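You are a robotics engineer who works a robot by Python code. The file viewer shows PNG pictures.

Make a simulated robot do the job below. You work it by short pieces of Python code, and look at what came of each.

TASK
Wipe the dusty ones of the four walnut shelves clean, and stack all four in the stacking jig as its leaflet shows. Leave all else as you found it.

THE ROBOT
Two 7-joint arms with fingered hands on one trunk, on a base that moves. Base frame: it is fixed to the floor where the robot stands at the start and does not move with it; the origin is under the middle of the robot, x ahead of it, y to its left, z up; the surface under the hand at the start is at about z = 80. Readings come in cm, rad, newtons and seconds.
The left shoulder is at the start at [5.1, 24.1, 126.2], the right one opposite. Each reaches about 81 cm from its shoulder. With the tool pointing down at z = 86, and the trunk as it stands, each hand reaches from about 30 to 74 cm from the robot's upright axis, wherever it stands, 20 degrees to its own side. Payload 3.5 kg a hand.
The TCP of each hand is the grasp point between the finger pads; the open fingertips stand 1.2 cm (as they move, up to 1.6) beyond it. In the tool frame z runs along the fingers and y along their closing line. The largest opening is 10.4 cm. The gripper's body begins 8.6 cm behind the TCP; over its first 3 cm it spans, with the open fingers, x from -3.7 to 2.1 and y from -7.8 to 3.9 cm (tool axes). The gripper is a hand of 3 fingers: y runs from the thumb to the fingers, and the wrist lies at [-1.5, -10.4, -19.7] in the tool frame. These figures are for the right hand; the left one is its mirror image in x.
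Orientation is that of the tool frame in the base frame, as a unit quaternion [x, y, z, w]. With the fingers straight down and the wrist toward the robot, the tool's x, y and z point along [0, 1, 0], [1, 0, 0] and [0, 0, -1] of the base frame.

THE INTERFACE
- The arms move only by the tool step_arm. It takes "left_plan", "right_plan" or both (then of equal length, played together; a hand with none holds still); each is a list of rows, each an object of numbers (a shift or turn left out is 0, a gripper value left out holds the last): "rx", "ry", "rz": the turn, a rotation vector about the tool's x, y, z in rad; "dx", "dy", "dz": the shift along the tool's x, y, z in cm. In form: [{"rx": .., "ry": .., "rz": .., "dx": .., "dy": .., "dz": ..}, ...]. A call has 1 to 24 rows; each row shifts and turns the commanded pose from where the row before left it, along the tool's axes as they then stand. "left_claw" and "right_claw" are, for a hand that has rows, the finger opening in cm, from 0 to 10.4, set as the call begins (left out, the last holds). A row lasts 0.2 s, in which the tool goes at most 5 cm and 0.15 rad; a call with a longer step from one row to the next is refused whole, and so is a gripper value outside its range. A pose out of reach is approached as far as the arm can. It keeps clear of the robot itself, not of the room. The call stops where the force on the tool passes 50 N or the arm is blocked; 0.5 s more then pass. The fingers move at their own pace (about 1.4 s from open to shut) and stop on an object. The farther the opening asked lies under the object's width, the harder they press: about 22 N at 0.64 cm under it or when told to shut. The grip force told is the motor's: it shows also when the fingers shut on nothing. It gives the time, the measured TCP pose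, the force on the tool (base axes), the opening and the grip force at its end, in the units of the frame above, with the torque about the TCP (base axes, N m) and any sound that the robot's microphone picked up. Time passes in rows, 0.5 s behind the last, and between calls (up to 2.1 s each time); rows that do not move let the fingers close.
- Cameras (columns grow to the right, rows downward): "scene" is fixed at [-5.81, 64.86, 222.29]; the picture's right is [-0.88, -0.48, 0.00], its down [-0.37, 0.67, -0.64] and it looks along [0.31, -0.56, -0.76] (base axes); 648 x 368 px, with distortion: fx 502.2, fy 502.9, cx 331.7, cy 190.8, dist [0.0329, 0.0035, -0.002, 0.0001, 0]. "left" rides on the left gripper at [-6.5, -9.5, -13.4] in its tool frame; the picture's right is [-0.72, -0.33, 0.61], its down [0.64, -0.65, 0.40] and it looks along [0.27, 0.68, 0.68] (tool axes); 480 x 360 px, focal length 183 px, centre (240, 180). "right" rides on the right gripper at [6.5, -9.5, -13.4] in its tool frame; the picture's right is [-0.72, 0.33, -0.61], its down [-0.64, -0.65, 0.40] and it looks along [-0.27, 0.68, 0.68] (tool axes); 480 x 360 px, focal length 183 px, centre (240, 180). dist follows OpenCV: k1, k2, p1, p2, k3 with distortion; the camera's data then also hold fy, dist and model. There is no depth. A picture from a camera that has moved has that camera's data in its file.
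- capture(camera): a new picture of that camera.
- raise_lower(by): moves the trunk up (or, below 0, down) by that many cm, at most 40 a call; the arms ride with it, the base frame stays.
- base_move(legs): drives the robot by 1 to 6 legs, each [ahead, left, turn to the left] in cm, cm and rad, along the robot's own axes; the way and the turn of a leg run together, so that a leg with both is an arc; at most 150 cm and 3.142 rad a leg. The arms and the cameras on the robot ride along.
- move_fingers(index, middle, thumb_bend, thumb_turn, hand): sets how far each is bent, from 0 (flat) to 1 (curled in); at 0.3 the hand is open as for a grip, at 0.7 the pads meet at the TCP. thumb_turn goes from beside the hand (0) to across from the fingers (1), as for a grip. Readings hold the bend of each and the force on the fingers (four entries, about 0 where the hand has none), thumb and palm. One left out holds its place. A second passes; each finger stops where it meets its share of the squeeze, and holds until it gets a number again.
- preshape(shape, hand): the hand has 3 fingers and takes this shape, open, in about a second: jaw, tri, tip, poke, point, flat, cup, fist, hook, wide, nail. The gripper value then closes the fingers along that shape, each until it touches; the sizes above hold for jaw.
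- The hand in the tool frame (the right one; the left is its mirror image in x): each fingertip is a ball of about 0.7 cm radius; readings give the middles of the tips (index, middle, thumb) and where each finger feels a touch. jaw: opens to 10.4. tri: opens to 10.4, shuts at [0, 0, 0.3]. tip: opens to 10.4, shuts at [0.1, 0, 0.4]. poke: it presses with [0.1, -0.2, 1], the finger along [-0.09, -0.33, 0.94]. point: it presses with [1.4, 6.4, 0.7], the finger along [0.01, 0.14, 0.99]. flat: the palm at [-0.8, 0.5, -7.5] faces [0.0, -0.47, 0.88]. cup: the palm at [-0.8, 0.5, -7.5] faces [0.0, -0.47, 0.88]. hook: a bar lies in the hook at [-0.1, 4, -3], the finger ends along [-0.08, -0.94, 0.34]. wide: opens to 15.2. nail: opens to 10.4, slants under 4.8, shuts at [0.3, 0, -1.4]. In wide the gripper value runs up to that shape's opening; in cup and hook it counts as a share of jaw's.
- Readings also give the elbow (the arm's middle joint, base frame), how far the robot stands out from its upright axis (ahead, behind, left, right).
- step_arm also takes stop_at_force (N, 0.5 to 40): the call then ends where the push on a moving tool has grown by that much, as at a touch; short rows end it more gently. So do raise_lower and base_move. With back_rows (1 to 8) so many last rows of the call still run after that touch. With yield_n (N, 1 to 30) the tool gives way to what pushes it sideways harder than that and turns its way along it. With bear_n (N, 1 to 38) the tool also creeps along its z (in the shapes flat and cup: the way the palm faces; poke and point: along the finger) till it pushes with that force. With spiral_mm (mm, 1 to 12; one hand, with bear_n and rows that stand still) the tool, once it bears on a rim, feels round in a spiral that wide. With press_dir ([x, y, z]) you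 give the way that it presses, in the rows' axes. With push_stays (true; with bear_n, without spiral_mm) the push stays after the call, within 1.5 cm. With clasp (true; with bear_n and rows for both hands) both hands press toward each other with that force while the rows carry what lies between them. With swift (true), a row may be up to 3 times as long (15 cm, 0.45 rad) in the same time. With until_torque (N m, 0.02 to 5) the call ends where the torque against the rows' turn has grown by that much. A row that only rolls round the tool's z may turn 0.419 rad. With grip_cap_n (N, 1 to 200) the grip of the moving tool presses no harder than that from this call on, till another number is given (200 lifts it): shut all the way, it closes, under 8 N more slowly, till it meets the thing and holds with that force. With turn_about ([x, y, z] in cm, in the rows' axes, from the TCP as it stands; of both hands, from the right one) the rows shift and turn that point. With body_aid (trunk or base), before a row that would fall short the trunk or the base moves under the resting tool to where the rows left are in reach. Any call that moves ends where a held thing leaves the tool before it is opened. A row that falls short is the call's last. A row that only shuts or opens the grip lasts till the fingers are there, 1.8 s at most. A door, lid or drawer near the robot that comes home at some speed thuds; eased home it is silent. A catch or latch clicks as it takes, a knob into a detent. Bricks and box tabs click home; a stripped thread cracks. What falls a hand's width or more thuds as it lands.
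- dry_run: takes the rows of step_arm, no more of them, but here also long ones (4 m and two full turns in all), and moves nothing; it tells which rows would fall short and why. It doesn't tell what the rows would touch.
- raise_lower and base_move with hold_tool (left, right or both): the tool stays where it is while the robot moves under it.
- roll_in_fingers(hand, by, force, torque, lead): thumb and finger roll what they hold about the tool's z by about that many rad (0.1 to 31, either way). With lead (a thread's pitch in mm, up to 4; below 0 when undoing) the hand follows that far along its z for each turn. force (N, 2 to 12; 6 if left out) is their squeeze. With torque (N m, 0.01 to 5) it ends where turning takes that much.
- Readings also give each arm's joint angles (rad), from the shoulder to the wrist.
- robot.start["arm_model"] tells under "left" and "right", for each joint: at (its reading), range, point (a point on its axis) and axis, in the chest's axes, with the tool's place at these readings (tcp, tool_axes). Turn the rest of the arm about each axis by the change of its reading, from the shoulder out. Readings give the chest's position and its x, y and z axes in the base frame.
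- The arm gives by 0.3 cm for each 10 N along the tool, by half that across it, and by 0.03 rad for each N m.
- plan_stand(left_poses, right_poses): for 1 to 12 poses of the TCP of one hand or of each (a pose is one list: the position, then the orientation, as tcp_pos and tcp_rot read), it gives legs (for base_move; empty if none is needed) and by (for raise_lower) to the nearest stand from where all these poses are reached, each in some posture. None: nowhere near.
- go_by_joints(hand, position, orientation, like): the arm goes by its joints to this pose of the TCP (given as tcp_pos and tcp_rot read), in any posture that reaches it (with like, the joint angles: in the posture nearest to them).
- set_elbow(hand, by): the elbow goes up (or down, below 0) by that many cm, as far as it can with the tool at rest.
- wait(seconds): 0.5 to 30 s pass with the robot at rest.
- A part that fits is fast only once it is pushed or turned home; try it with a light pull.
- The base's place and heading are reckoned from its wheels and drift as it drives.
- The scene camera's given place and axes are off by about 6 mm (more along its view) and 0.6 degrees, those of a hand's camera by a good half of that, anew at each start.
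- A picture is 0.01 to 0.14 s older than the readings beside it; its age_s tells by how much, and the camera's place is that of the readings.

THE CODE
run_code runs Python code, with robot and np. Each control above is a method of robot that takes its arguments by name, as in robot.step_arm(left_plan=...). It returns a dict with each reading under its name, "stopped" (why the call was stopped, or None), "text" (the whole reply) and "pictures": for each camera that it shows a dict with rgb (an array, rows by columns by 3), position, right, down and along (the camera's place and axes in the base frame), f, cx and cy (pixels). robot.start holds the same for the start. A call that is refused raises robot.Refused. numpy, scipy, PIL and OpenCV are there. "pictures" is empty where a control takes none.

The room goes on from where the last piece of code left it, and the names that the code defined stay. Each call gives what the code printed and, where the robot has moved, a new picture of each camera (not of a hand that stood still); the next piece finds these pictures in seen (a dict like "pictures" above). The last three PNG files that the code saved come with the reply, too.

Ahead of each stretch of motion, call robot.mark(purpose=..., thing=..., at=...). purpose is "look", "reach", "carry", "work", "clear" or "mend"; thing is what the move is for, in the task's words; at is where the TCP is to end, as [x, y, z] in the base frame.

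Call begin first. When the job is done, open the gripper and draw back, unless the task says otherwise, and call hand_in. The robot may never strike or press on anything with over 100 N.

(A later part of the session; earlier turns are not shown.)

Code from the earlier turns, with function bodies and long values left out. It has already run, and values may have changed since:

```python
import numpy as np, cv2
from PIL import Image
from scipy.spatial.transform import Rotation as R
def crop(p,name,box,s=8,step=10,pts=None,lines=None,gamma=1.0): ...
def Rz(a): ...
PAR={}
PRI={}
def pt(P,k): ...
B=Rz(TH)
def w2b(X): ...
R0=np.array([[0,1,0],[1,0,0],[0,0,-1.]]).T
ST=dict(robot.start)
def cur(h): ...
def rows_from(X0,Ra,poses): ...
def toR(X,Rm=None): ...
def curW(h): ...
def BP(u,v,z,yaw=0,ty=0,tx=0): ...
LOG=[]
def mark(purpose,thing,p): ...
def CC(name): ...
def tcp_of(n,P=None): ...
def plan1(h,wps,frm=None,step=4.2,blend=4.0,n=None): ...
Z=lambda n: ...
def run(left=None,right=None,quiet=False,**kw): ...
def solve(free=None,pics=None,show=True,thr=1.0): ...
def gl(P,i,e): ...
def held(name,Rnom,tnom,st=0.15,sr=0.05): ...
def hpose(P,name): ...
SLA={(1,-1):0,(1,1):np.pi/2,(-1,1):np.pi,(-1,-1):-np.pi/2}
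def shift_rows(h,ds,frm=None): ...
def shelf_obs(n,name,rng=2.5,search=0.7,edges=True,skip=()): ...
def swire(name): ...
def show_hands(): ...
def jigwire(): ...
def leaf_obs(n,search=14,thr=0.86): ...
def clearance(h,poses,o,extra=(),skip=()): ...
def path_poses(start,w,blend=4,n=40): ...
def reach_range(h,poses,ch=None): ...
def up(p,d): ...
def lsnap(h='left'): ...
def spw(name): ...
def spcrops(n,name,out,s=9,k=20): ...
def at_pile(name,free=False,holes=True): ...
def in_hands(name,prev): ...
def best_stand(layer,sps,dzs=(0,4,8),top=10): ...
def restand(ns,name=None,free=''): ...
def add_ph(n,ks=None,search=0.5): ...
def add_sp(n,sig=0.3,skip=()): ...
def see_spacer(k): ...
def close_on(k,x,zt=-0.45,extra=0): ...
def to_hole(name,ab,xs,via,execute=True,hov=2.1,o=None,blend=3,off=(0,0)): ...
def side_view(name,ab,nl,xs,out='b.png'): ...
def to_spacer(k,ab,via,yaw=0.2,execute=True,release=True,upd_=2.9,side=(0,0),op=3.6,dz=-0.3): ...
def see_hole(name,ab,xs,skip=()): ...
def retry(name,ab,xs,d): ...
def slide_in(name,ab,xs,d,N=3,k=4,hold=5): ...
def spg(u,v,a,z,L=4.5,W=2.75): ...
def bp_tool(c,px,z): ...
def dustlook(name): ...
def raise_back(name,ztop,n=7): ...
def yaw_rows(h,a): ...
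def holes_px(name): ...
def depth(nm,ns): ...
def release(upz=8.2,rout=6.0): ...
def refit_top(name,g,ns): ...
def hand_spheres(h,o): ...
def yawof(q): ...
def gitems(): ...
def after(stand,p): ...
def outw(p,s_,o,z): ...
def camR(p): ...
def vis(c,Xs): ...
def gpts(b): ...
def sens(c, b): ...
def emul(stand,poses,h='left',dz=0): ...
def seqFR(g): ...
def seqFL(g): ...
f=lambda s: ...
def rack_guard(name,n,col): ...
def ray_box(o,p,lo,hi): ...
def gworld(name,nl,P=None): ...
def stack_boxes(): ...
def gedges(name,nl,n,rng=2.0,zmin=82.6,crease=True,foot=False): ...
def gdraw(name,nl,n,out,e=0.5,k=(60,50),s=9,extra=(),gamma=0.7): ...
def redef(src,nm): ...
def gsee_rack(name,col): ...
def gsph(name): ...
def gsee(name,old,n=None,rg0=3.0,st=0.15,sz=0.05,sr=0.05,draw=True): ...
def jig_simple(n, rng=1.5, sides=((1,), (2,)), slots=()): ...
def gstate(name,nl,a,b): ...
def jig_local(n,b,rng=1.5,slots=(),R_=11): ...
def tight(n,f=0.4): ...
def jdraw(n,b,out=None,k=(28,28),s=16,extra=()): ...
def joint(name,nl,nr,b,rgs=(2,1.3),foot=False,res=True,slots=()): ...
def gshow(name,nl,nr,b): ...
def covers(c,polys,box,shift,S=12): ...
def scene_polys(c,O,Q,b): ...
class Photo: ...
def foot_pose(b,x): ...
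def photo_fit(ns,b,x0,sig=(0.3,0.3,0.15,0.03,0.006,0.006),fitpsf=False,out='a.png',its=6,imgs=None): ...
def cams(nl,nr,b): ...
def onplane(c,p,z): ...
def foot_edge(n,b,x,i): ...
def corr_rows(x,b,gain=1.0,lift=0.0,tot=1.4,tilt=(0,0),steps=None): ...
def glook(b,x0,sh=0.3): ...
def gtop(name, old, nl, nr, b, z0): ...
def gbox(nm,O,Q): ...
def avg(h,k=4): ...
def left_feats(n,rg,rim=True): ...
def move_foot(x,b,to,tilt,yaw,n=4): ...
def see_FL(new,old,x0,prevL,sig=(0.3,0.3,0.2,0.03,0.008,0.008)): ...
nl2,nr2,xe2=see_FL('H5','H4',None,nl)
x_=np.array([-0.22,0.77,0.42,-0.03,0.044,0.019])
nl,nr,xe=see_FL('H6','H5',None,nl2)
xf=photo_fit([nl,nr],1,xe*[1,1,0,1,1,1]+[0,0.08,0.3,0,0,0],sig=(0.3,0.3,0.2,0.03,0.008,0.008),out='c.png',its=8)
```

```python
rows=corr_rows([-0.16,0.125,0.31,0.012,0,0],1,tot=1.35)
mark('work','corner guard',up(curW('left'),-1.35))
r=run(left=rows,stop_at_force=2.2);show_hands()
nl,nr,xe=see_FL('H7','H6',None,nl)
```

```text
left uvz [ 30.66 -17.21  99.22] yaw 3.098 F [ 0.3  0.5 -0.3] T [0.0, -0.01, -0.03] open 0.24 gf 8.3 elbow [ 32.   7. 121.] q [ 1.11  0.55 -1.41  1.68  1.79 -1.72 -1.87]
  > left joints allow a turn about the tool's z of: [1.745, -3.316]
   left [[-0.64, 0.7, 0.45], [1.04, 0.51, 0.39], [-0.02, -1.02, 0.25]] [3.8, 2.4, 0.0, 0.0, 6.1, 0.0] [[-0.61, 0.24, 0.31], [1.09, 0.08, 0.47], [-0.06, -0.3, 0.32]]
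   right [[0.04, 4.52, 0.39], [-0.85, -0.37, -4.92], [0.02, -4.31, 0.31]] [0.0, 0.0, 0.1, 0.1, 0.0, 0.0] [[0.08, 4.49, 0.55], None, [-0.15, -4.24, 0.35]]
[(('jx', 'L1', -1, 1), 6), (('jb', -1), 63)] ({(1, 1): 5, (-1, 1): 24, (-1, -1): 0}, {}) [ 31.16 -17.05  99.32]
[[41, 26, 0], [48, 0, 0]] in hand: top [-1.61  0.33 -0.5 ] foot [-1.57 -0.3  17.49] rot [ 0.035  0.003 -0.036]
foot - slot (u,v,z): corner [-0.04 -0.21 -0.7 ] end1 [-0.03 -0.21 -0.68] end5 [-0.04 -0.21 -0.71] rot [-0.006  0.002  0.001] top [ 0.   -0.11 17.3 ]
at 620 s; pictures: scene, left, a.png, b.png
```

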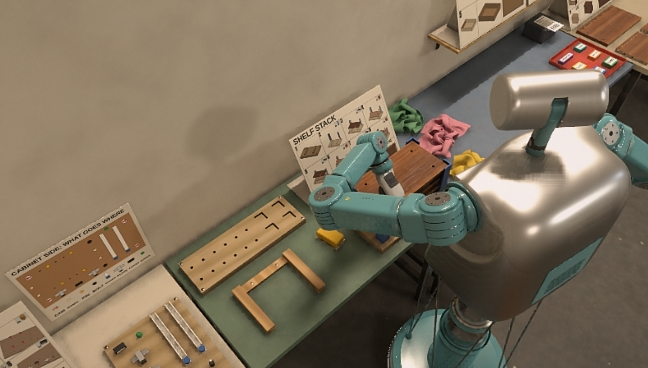

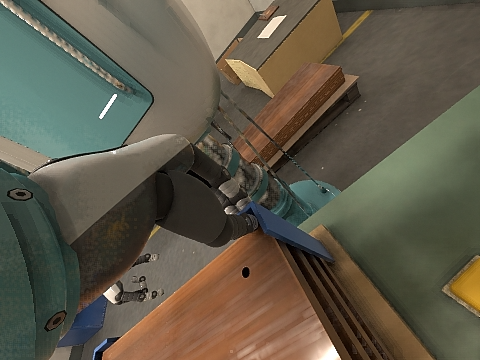

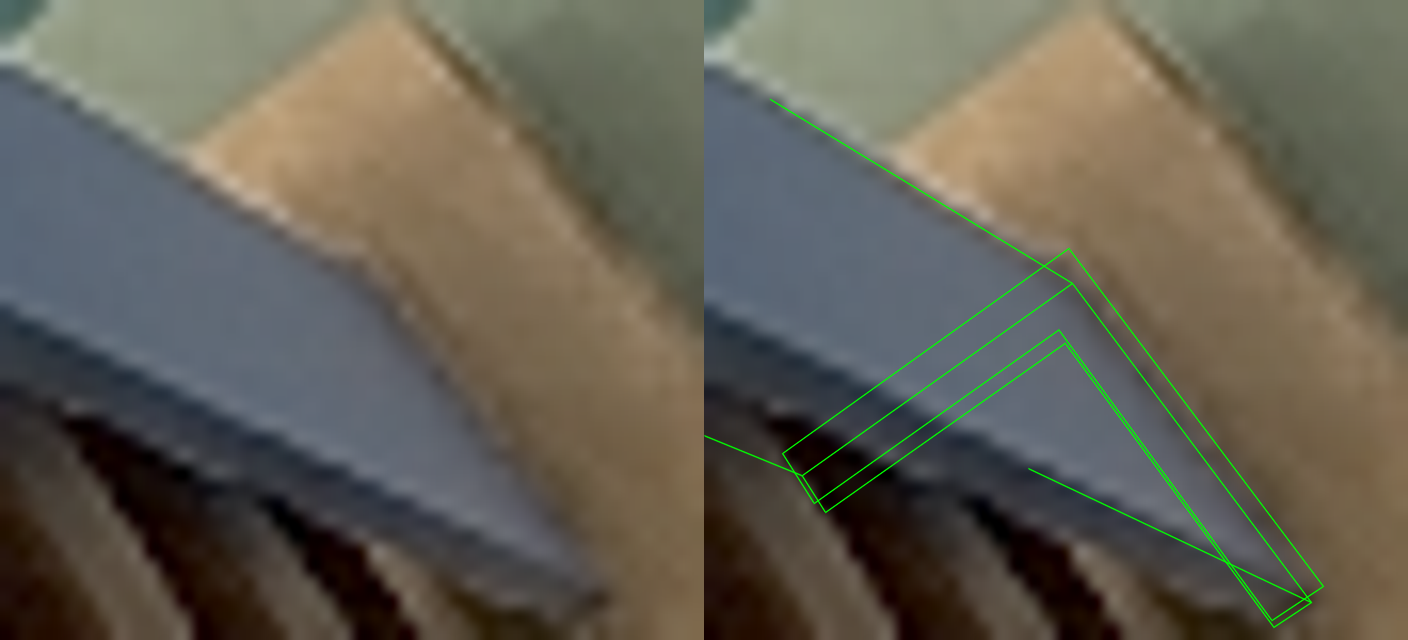

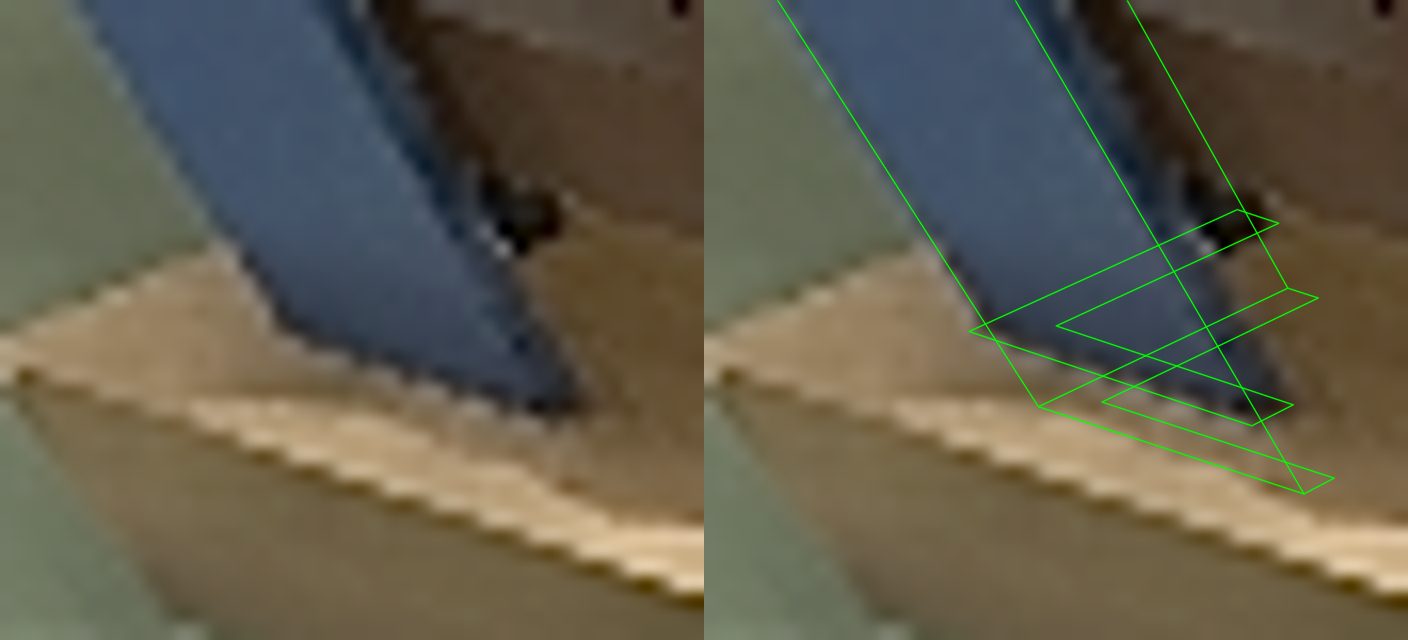

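```python
run(left=shift_rows('left',[(0,0,-0.14),(0,0,-0.12)]),stop_at_force=2.2,quiet=True)
mark('clear','corner guard',up(curW('left'),4))
r=run(left=Z(3),left_claw=1.2);show_hands()
prevL=nl;nl,nr=lsnap('left'),lsnap('right')
for i in range(3):
    for k,s_ in(('pt',0.1),('pr',0.003)): PAR[f'{nl}_{k}{i}']=PAR[f'{prevL}_{k}{i}'];PRI[f'{nl}_{k}{i}']=(PAR[f'{prevL}_{k}{i}'],s_);PAR[f'{nr}_{k}{i}']=PAR[f'R267_{k}{i}']
for rg in(2.5,1.5): k=left_feats(nl,rg,rim=False);solve(f'{nl}_p',[nl],show=False)
print(w2b(tcp_of(nl)[0]));gtop('H8','H7',nl,nr,1,98.35)
```

```text
left uvz [ 30.79 -17.14  99.  ] yaw 3.098 F [-0.5  1.   1.4] T [-0.02, -0.02, 0.0] open 1.18 gf 0.0 elbow [ 32.   7. 121.] q [ 1.11  0.55 -1.41  1.68  1.79 -1.72 -1.88]
  > left joints allow a turn about the tool's z of: [1.745, -3.316]
   left [[-0.58, 1.23, 0.3], [1.08, 1.13, 0.48], [0.02, -1.38, 0.25]] [0.0, 0.0, 0.0, 0.0, 0.8, 0.0] [None, None, [-0.3, -1.65, 1.14]]
   right [[0.04, 4.52, 0.39], [-0.85, -0.37, -4.92], [0.02, -4.31, 0.31]] [0.1, 0.0, 0.0, 0.0, 0.0, 0.0] [[0.08, 4.49, 0.55], None, [-0.15, -4.24, 0.35]]
[ 31.19396924 -16.97533745  99.07951673]
[[33, 16, 0], [37, 0, 0]]
foot - slot (u,v,z): corner [-0.15 -0.26 -2.05] end1 [-0.18 -0.26 -2.03] end5 [-0.15 -0.29 -2.07] rot [-0.006  0.004 -0.011] top [-0.08 -0.15 15.95]
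top z 98.46
at 623 s; pictures: scene, left, a.png
```

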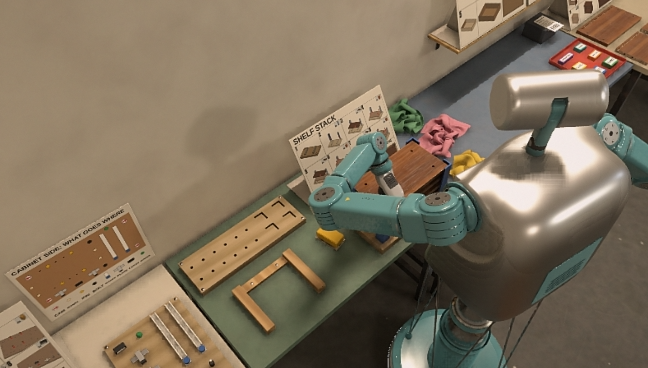

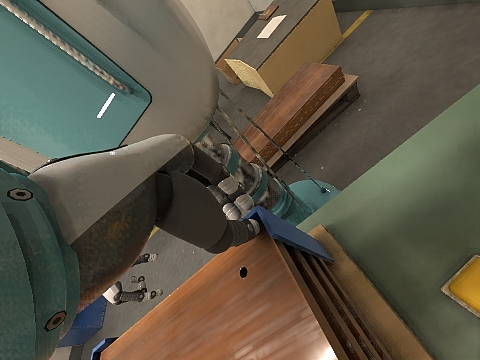

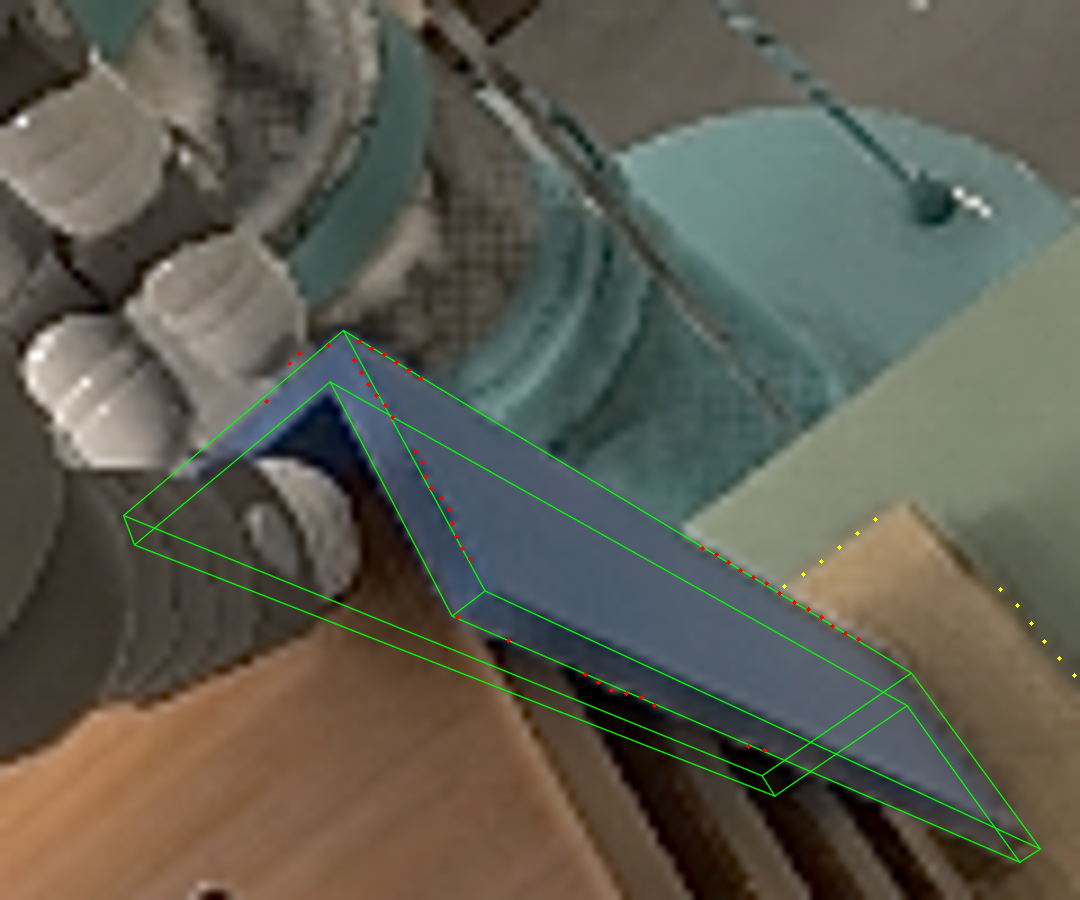

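```python
gbox('guardFL',*gworld('H8',nl))
p0=curW('left');p1=up(p0,2.6)
END=BP(35,1,100,-0.85)
w=[BP(33,-11,102.8,-2.4),BP(35,-4,102,-1.6),END]
ps=path_poses(p1,w,4);print(reach_range('left',ps),clearance('left',ps,8))
rows=plan1('left',w,p1,4.2,4);lift=shift_rows('left',[(0,0,0.6),(0,0,1.0),(0,0,1.0)])
t=robot.dry_run(left_plan=lift+rows)['text'];print(len(rows),t[:80]);assert t.startswith('every')
mark('clear','corner guard',END)
run(left=lift,quiet=True);r=run(left=plan1('left',w,None,4.2,4),left_claw=8.0,grip_cap_n=200);show_hands()
nl,nr=lsnap('left'),lsnap('right')
crop(CC(nl),'a.png',(230,0,480,260),s=4,step=0,gamma=0.8);crop(CC(nr),'b.png',(0,0,320,160),s=4,step=0,gamma=0.7);
```

```text
(np.float64(30.2), np.float64(42.3)) (np.float64(2.39), 'guardFL1', 1, 17)
18 every row is in reach
left fingertips at the last pose, as now bent (base frame)
left uvz [ 35.31   0.83 100.22] yaw -0.853 F [ 0.   0.  -0.5] T [0.01, 0.0, 0.01] open 8.11 gf 0.1 elbow [ 13.  27. 134.] q [ 0.72  1.61 -1.27  2.25  1.12 -0.46  0.12]
  > left joints allow a turn about the tool's z of: [0.0, 0.0]
   left [[-0.61, 4.75, 0.48], [1.11, 4.72, 0.48], [-0.01, -4.77, 0.28]] [0.0, 0.0, 0.0, 0.0, 0.0, 0.0] [None, None, [-0.3, -1.65, 1.14]]
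   right [[0.04, 4.52, 0.39], [-0.85, -0.37, -4.92], [0.02, -4.31, 0.31]] [0.1, 0.0, 0.0, 0.1, 0.0, 0.0] [[0.08, 4.49, 0.55], None, [-0.15, -4.24, 0.35]]
at 628 s; pictures: scene, left, a.png, b.png
```

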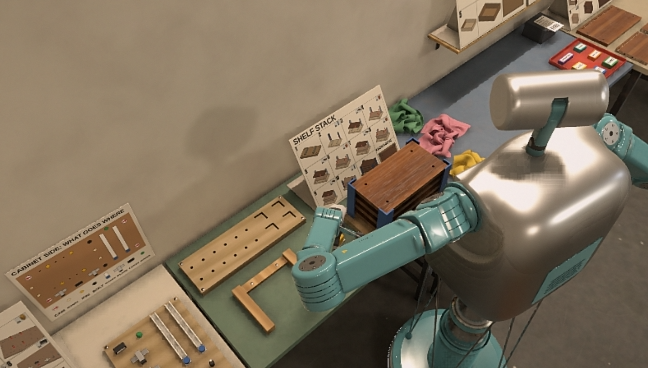

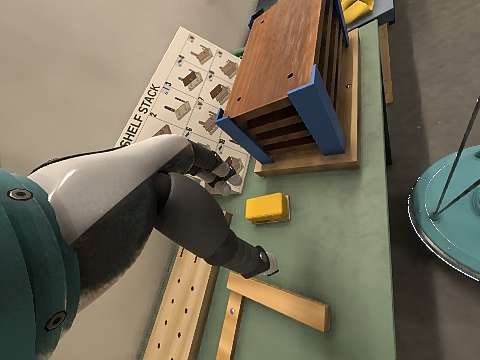

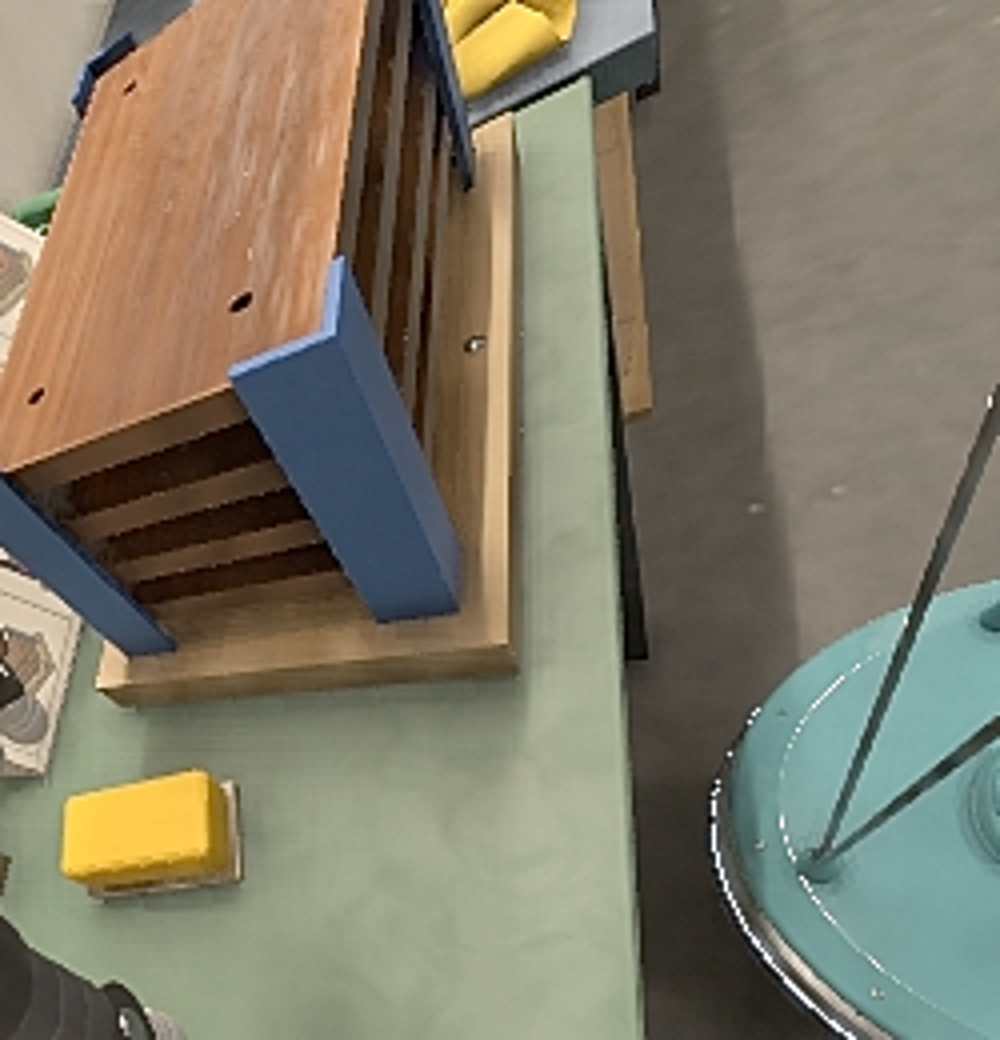

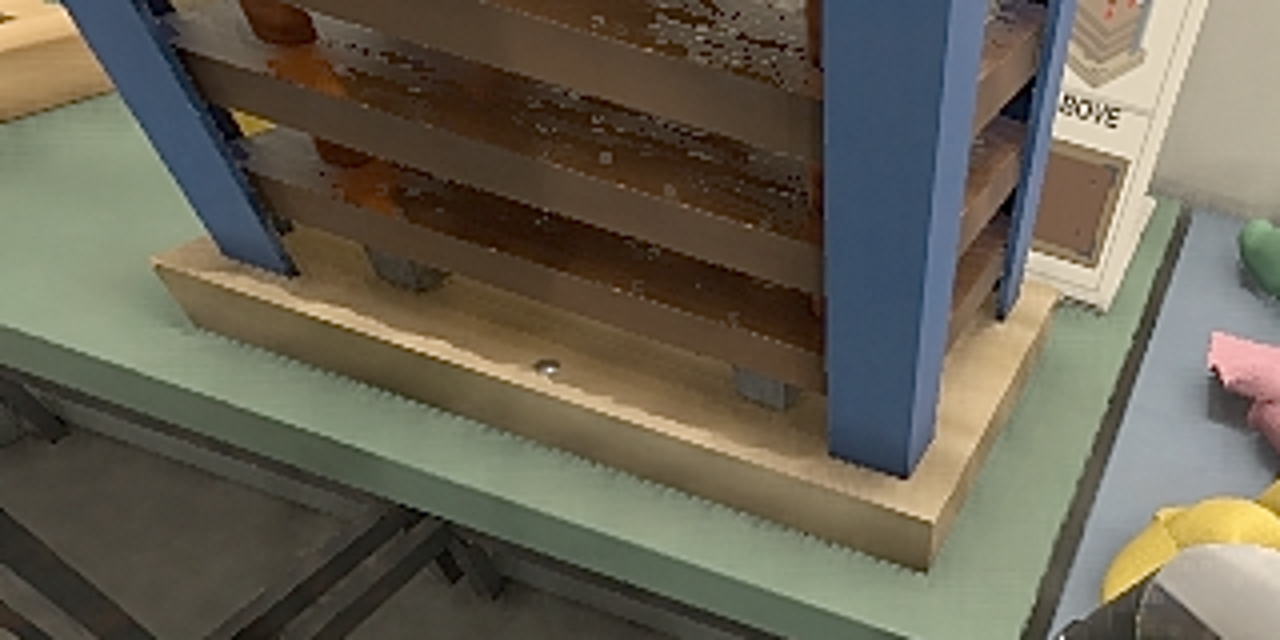

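```python
for i in range(3): PRI[f'{nl}_pt{i}']=(0,0.2);PRI[f'{nl}_pr{i}']=(0,0.004)
for s_ in(12,5): k=[leaf_obs(nl,s_),len(shelf_obs(nl,'D7',3,0.6,edges=False))];solve(nl+'_p',[nl],show=s_==5)
print(k)
def gw(a,b,z=98.32):
    Q=Rz(PAR['jig_a']+SLA[(a,b)]);m=(PAR['sl_w']-PAR['g_t'])/2;o=pt(PAR,('sl',a,b,0))+Q@np.array([-m,m,0]);o[2]=z
    return [[o+Q@gl(PAR,i%6,0) for i in range(7)]]+[[o+Q@gl(PAR,i,0),o+Q@gl(PAR,i,15.8/18)] for i in(0,1,5)]
L_=sum([gw(a,b) for a in(1,-1) for b in(1,-1)],[])+swire('D7')
crop(CC(nl),'a.png',(205,0,375,180),s=6,step=0,gamma=0.8,lines=L_)
s0=np.asarray(robot.start['pictures']['scene']['rgb']);s1=np.asarray(robot.capture(camera='scene')['pictures']['scene']['rgb'])
im=np.vstack([s0[60:350,160:520],s1[60:350,160:520]]);Image.fromarray(im.astype(np.uint8)).resize((720,1160),Image.BICUBIC).save('b.png')
sn=lsnap('scene') if False else None
print(ST['left_opening'],ST['right_opening'])
```

```text
rms 0.108 22
[19, 3]
8.11 7.5
at 628 s; pictures: a.png, b.png
```

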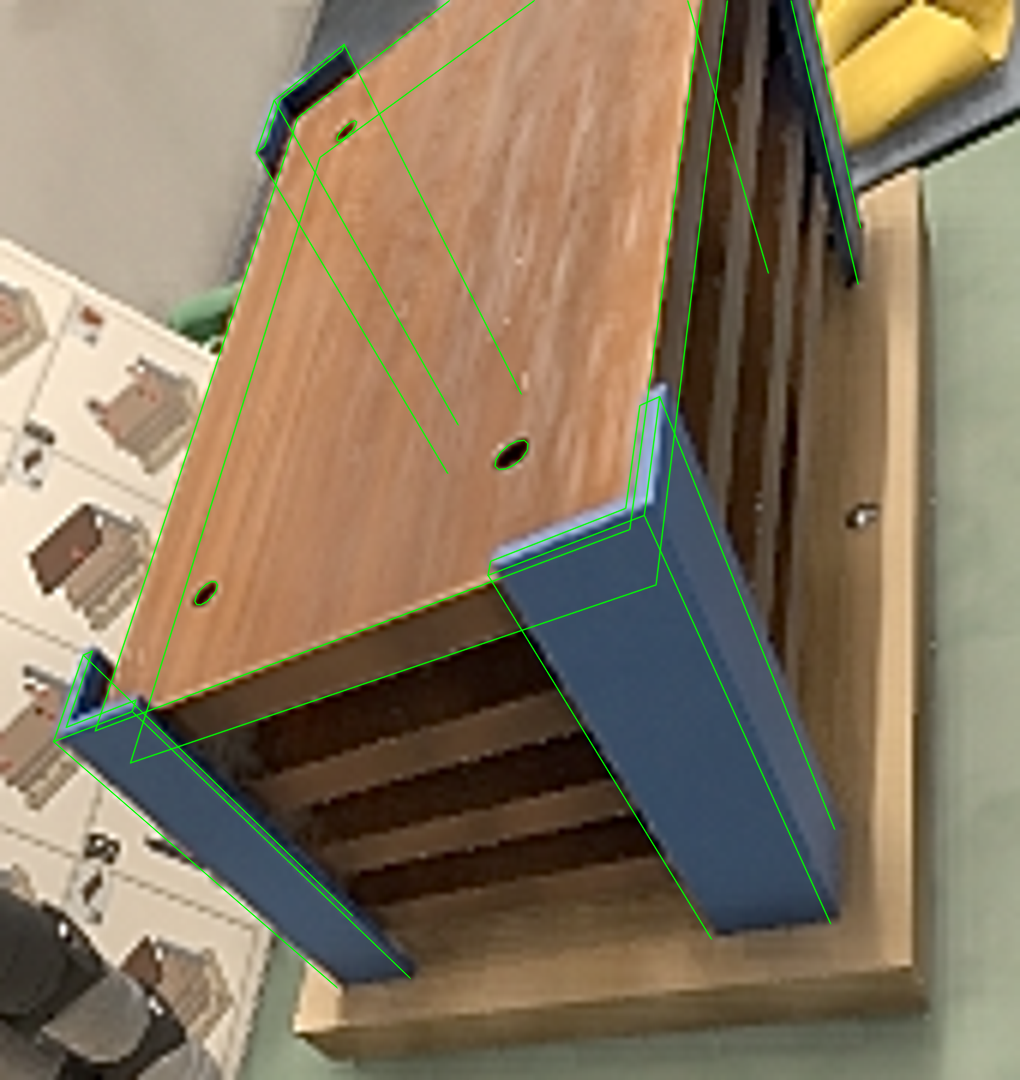

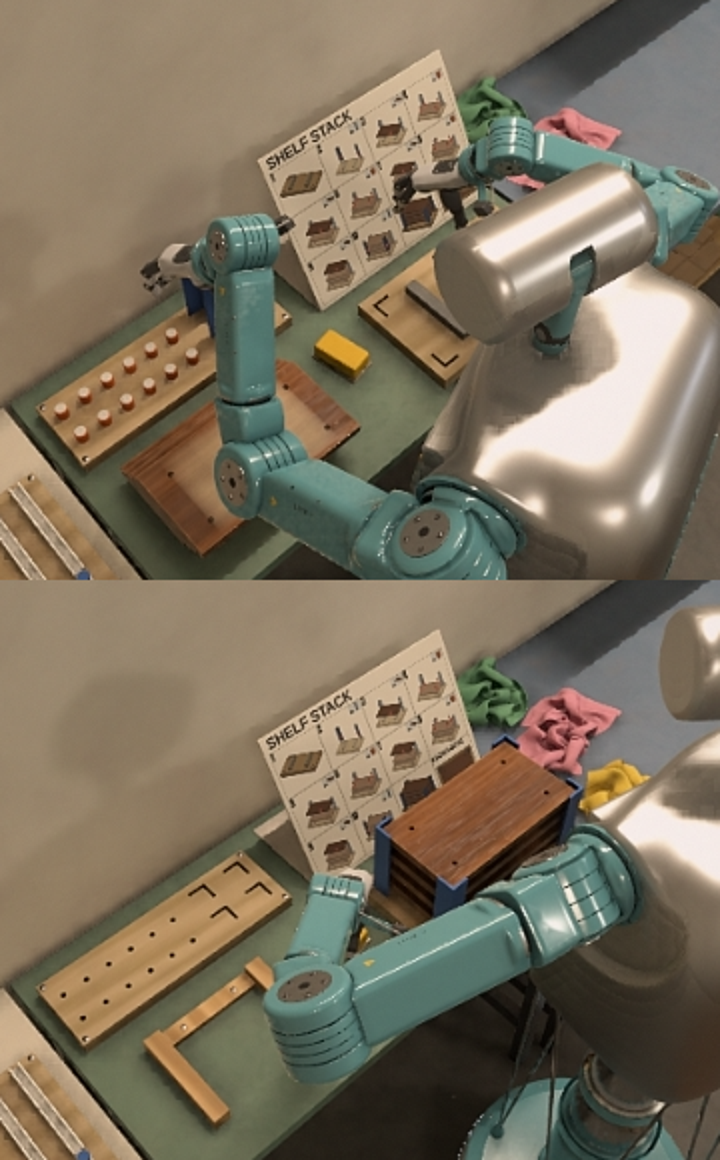

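Request:
hand_in()

```text
Handed in.
```

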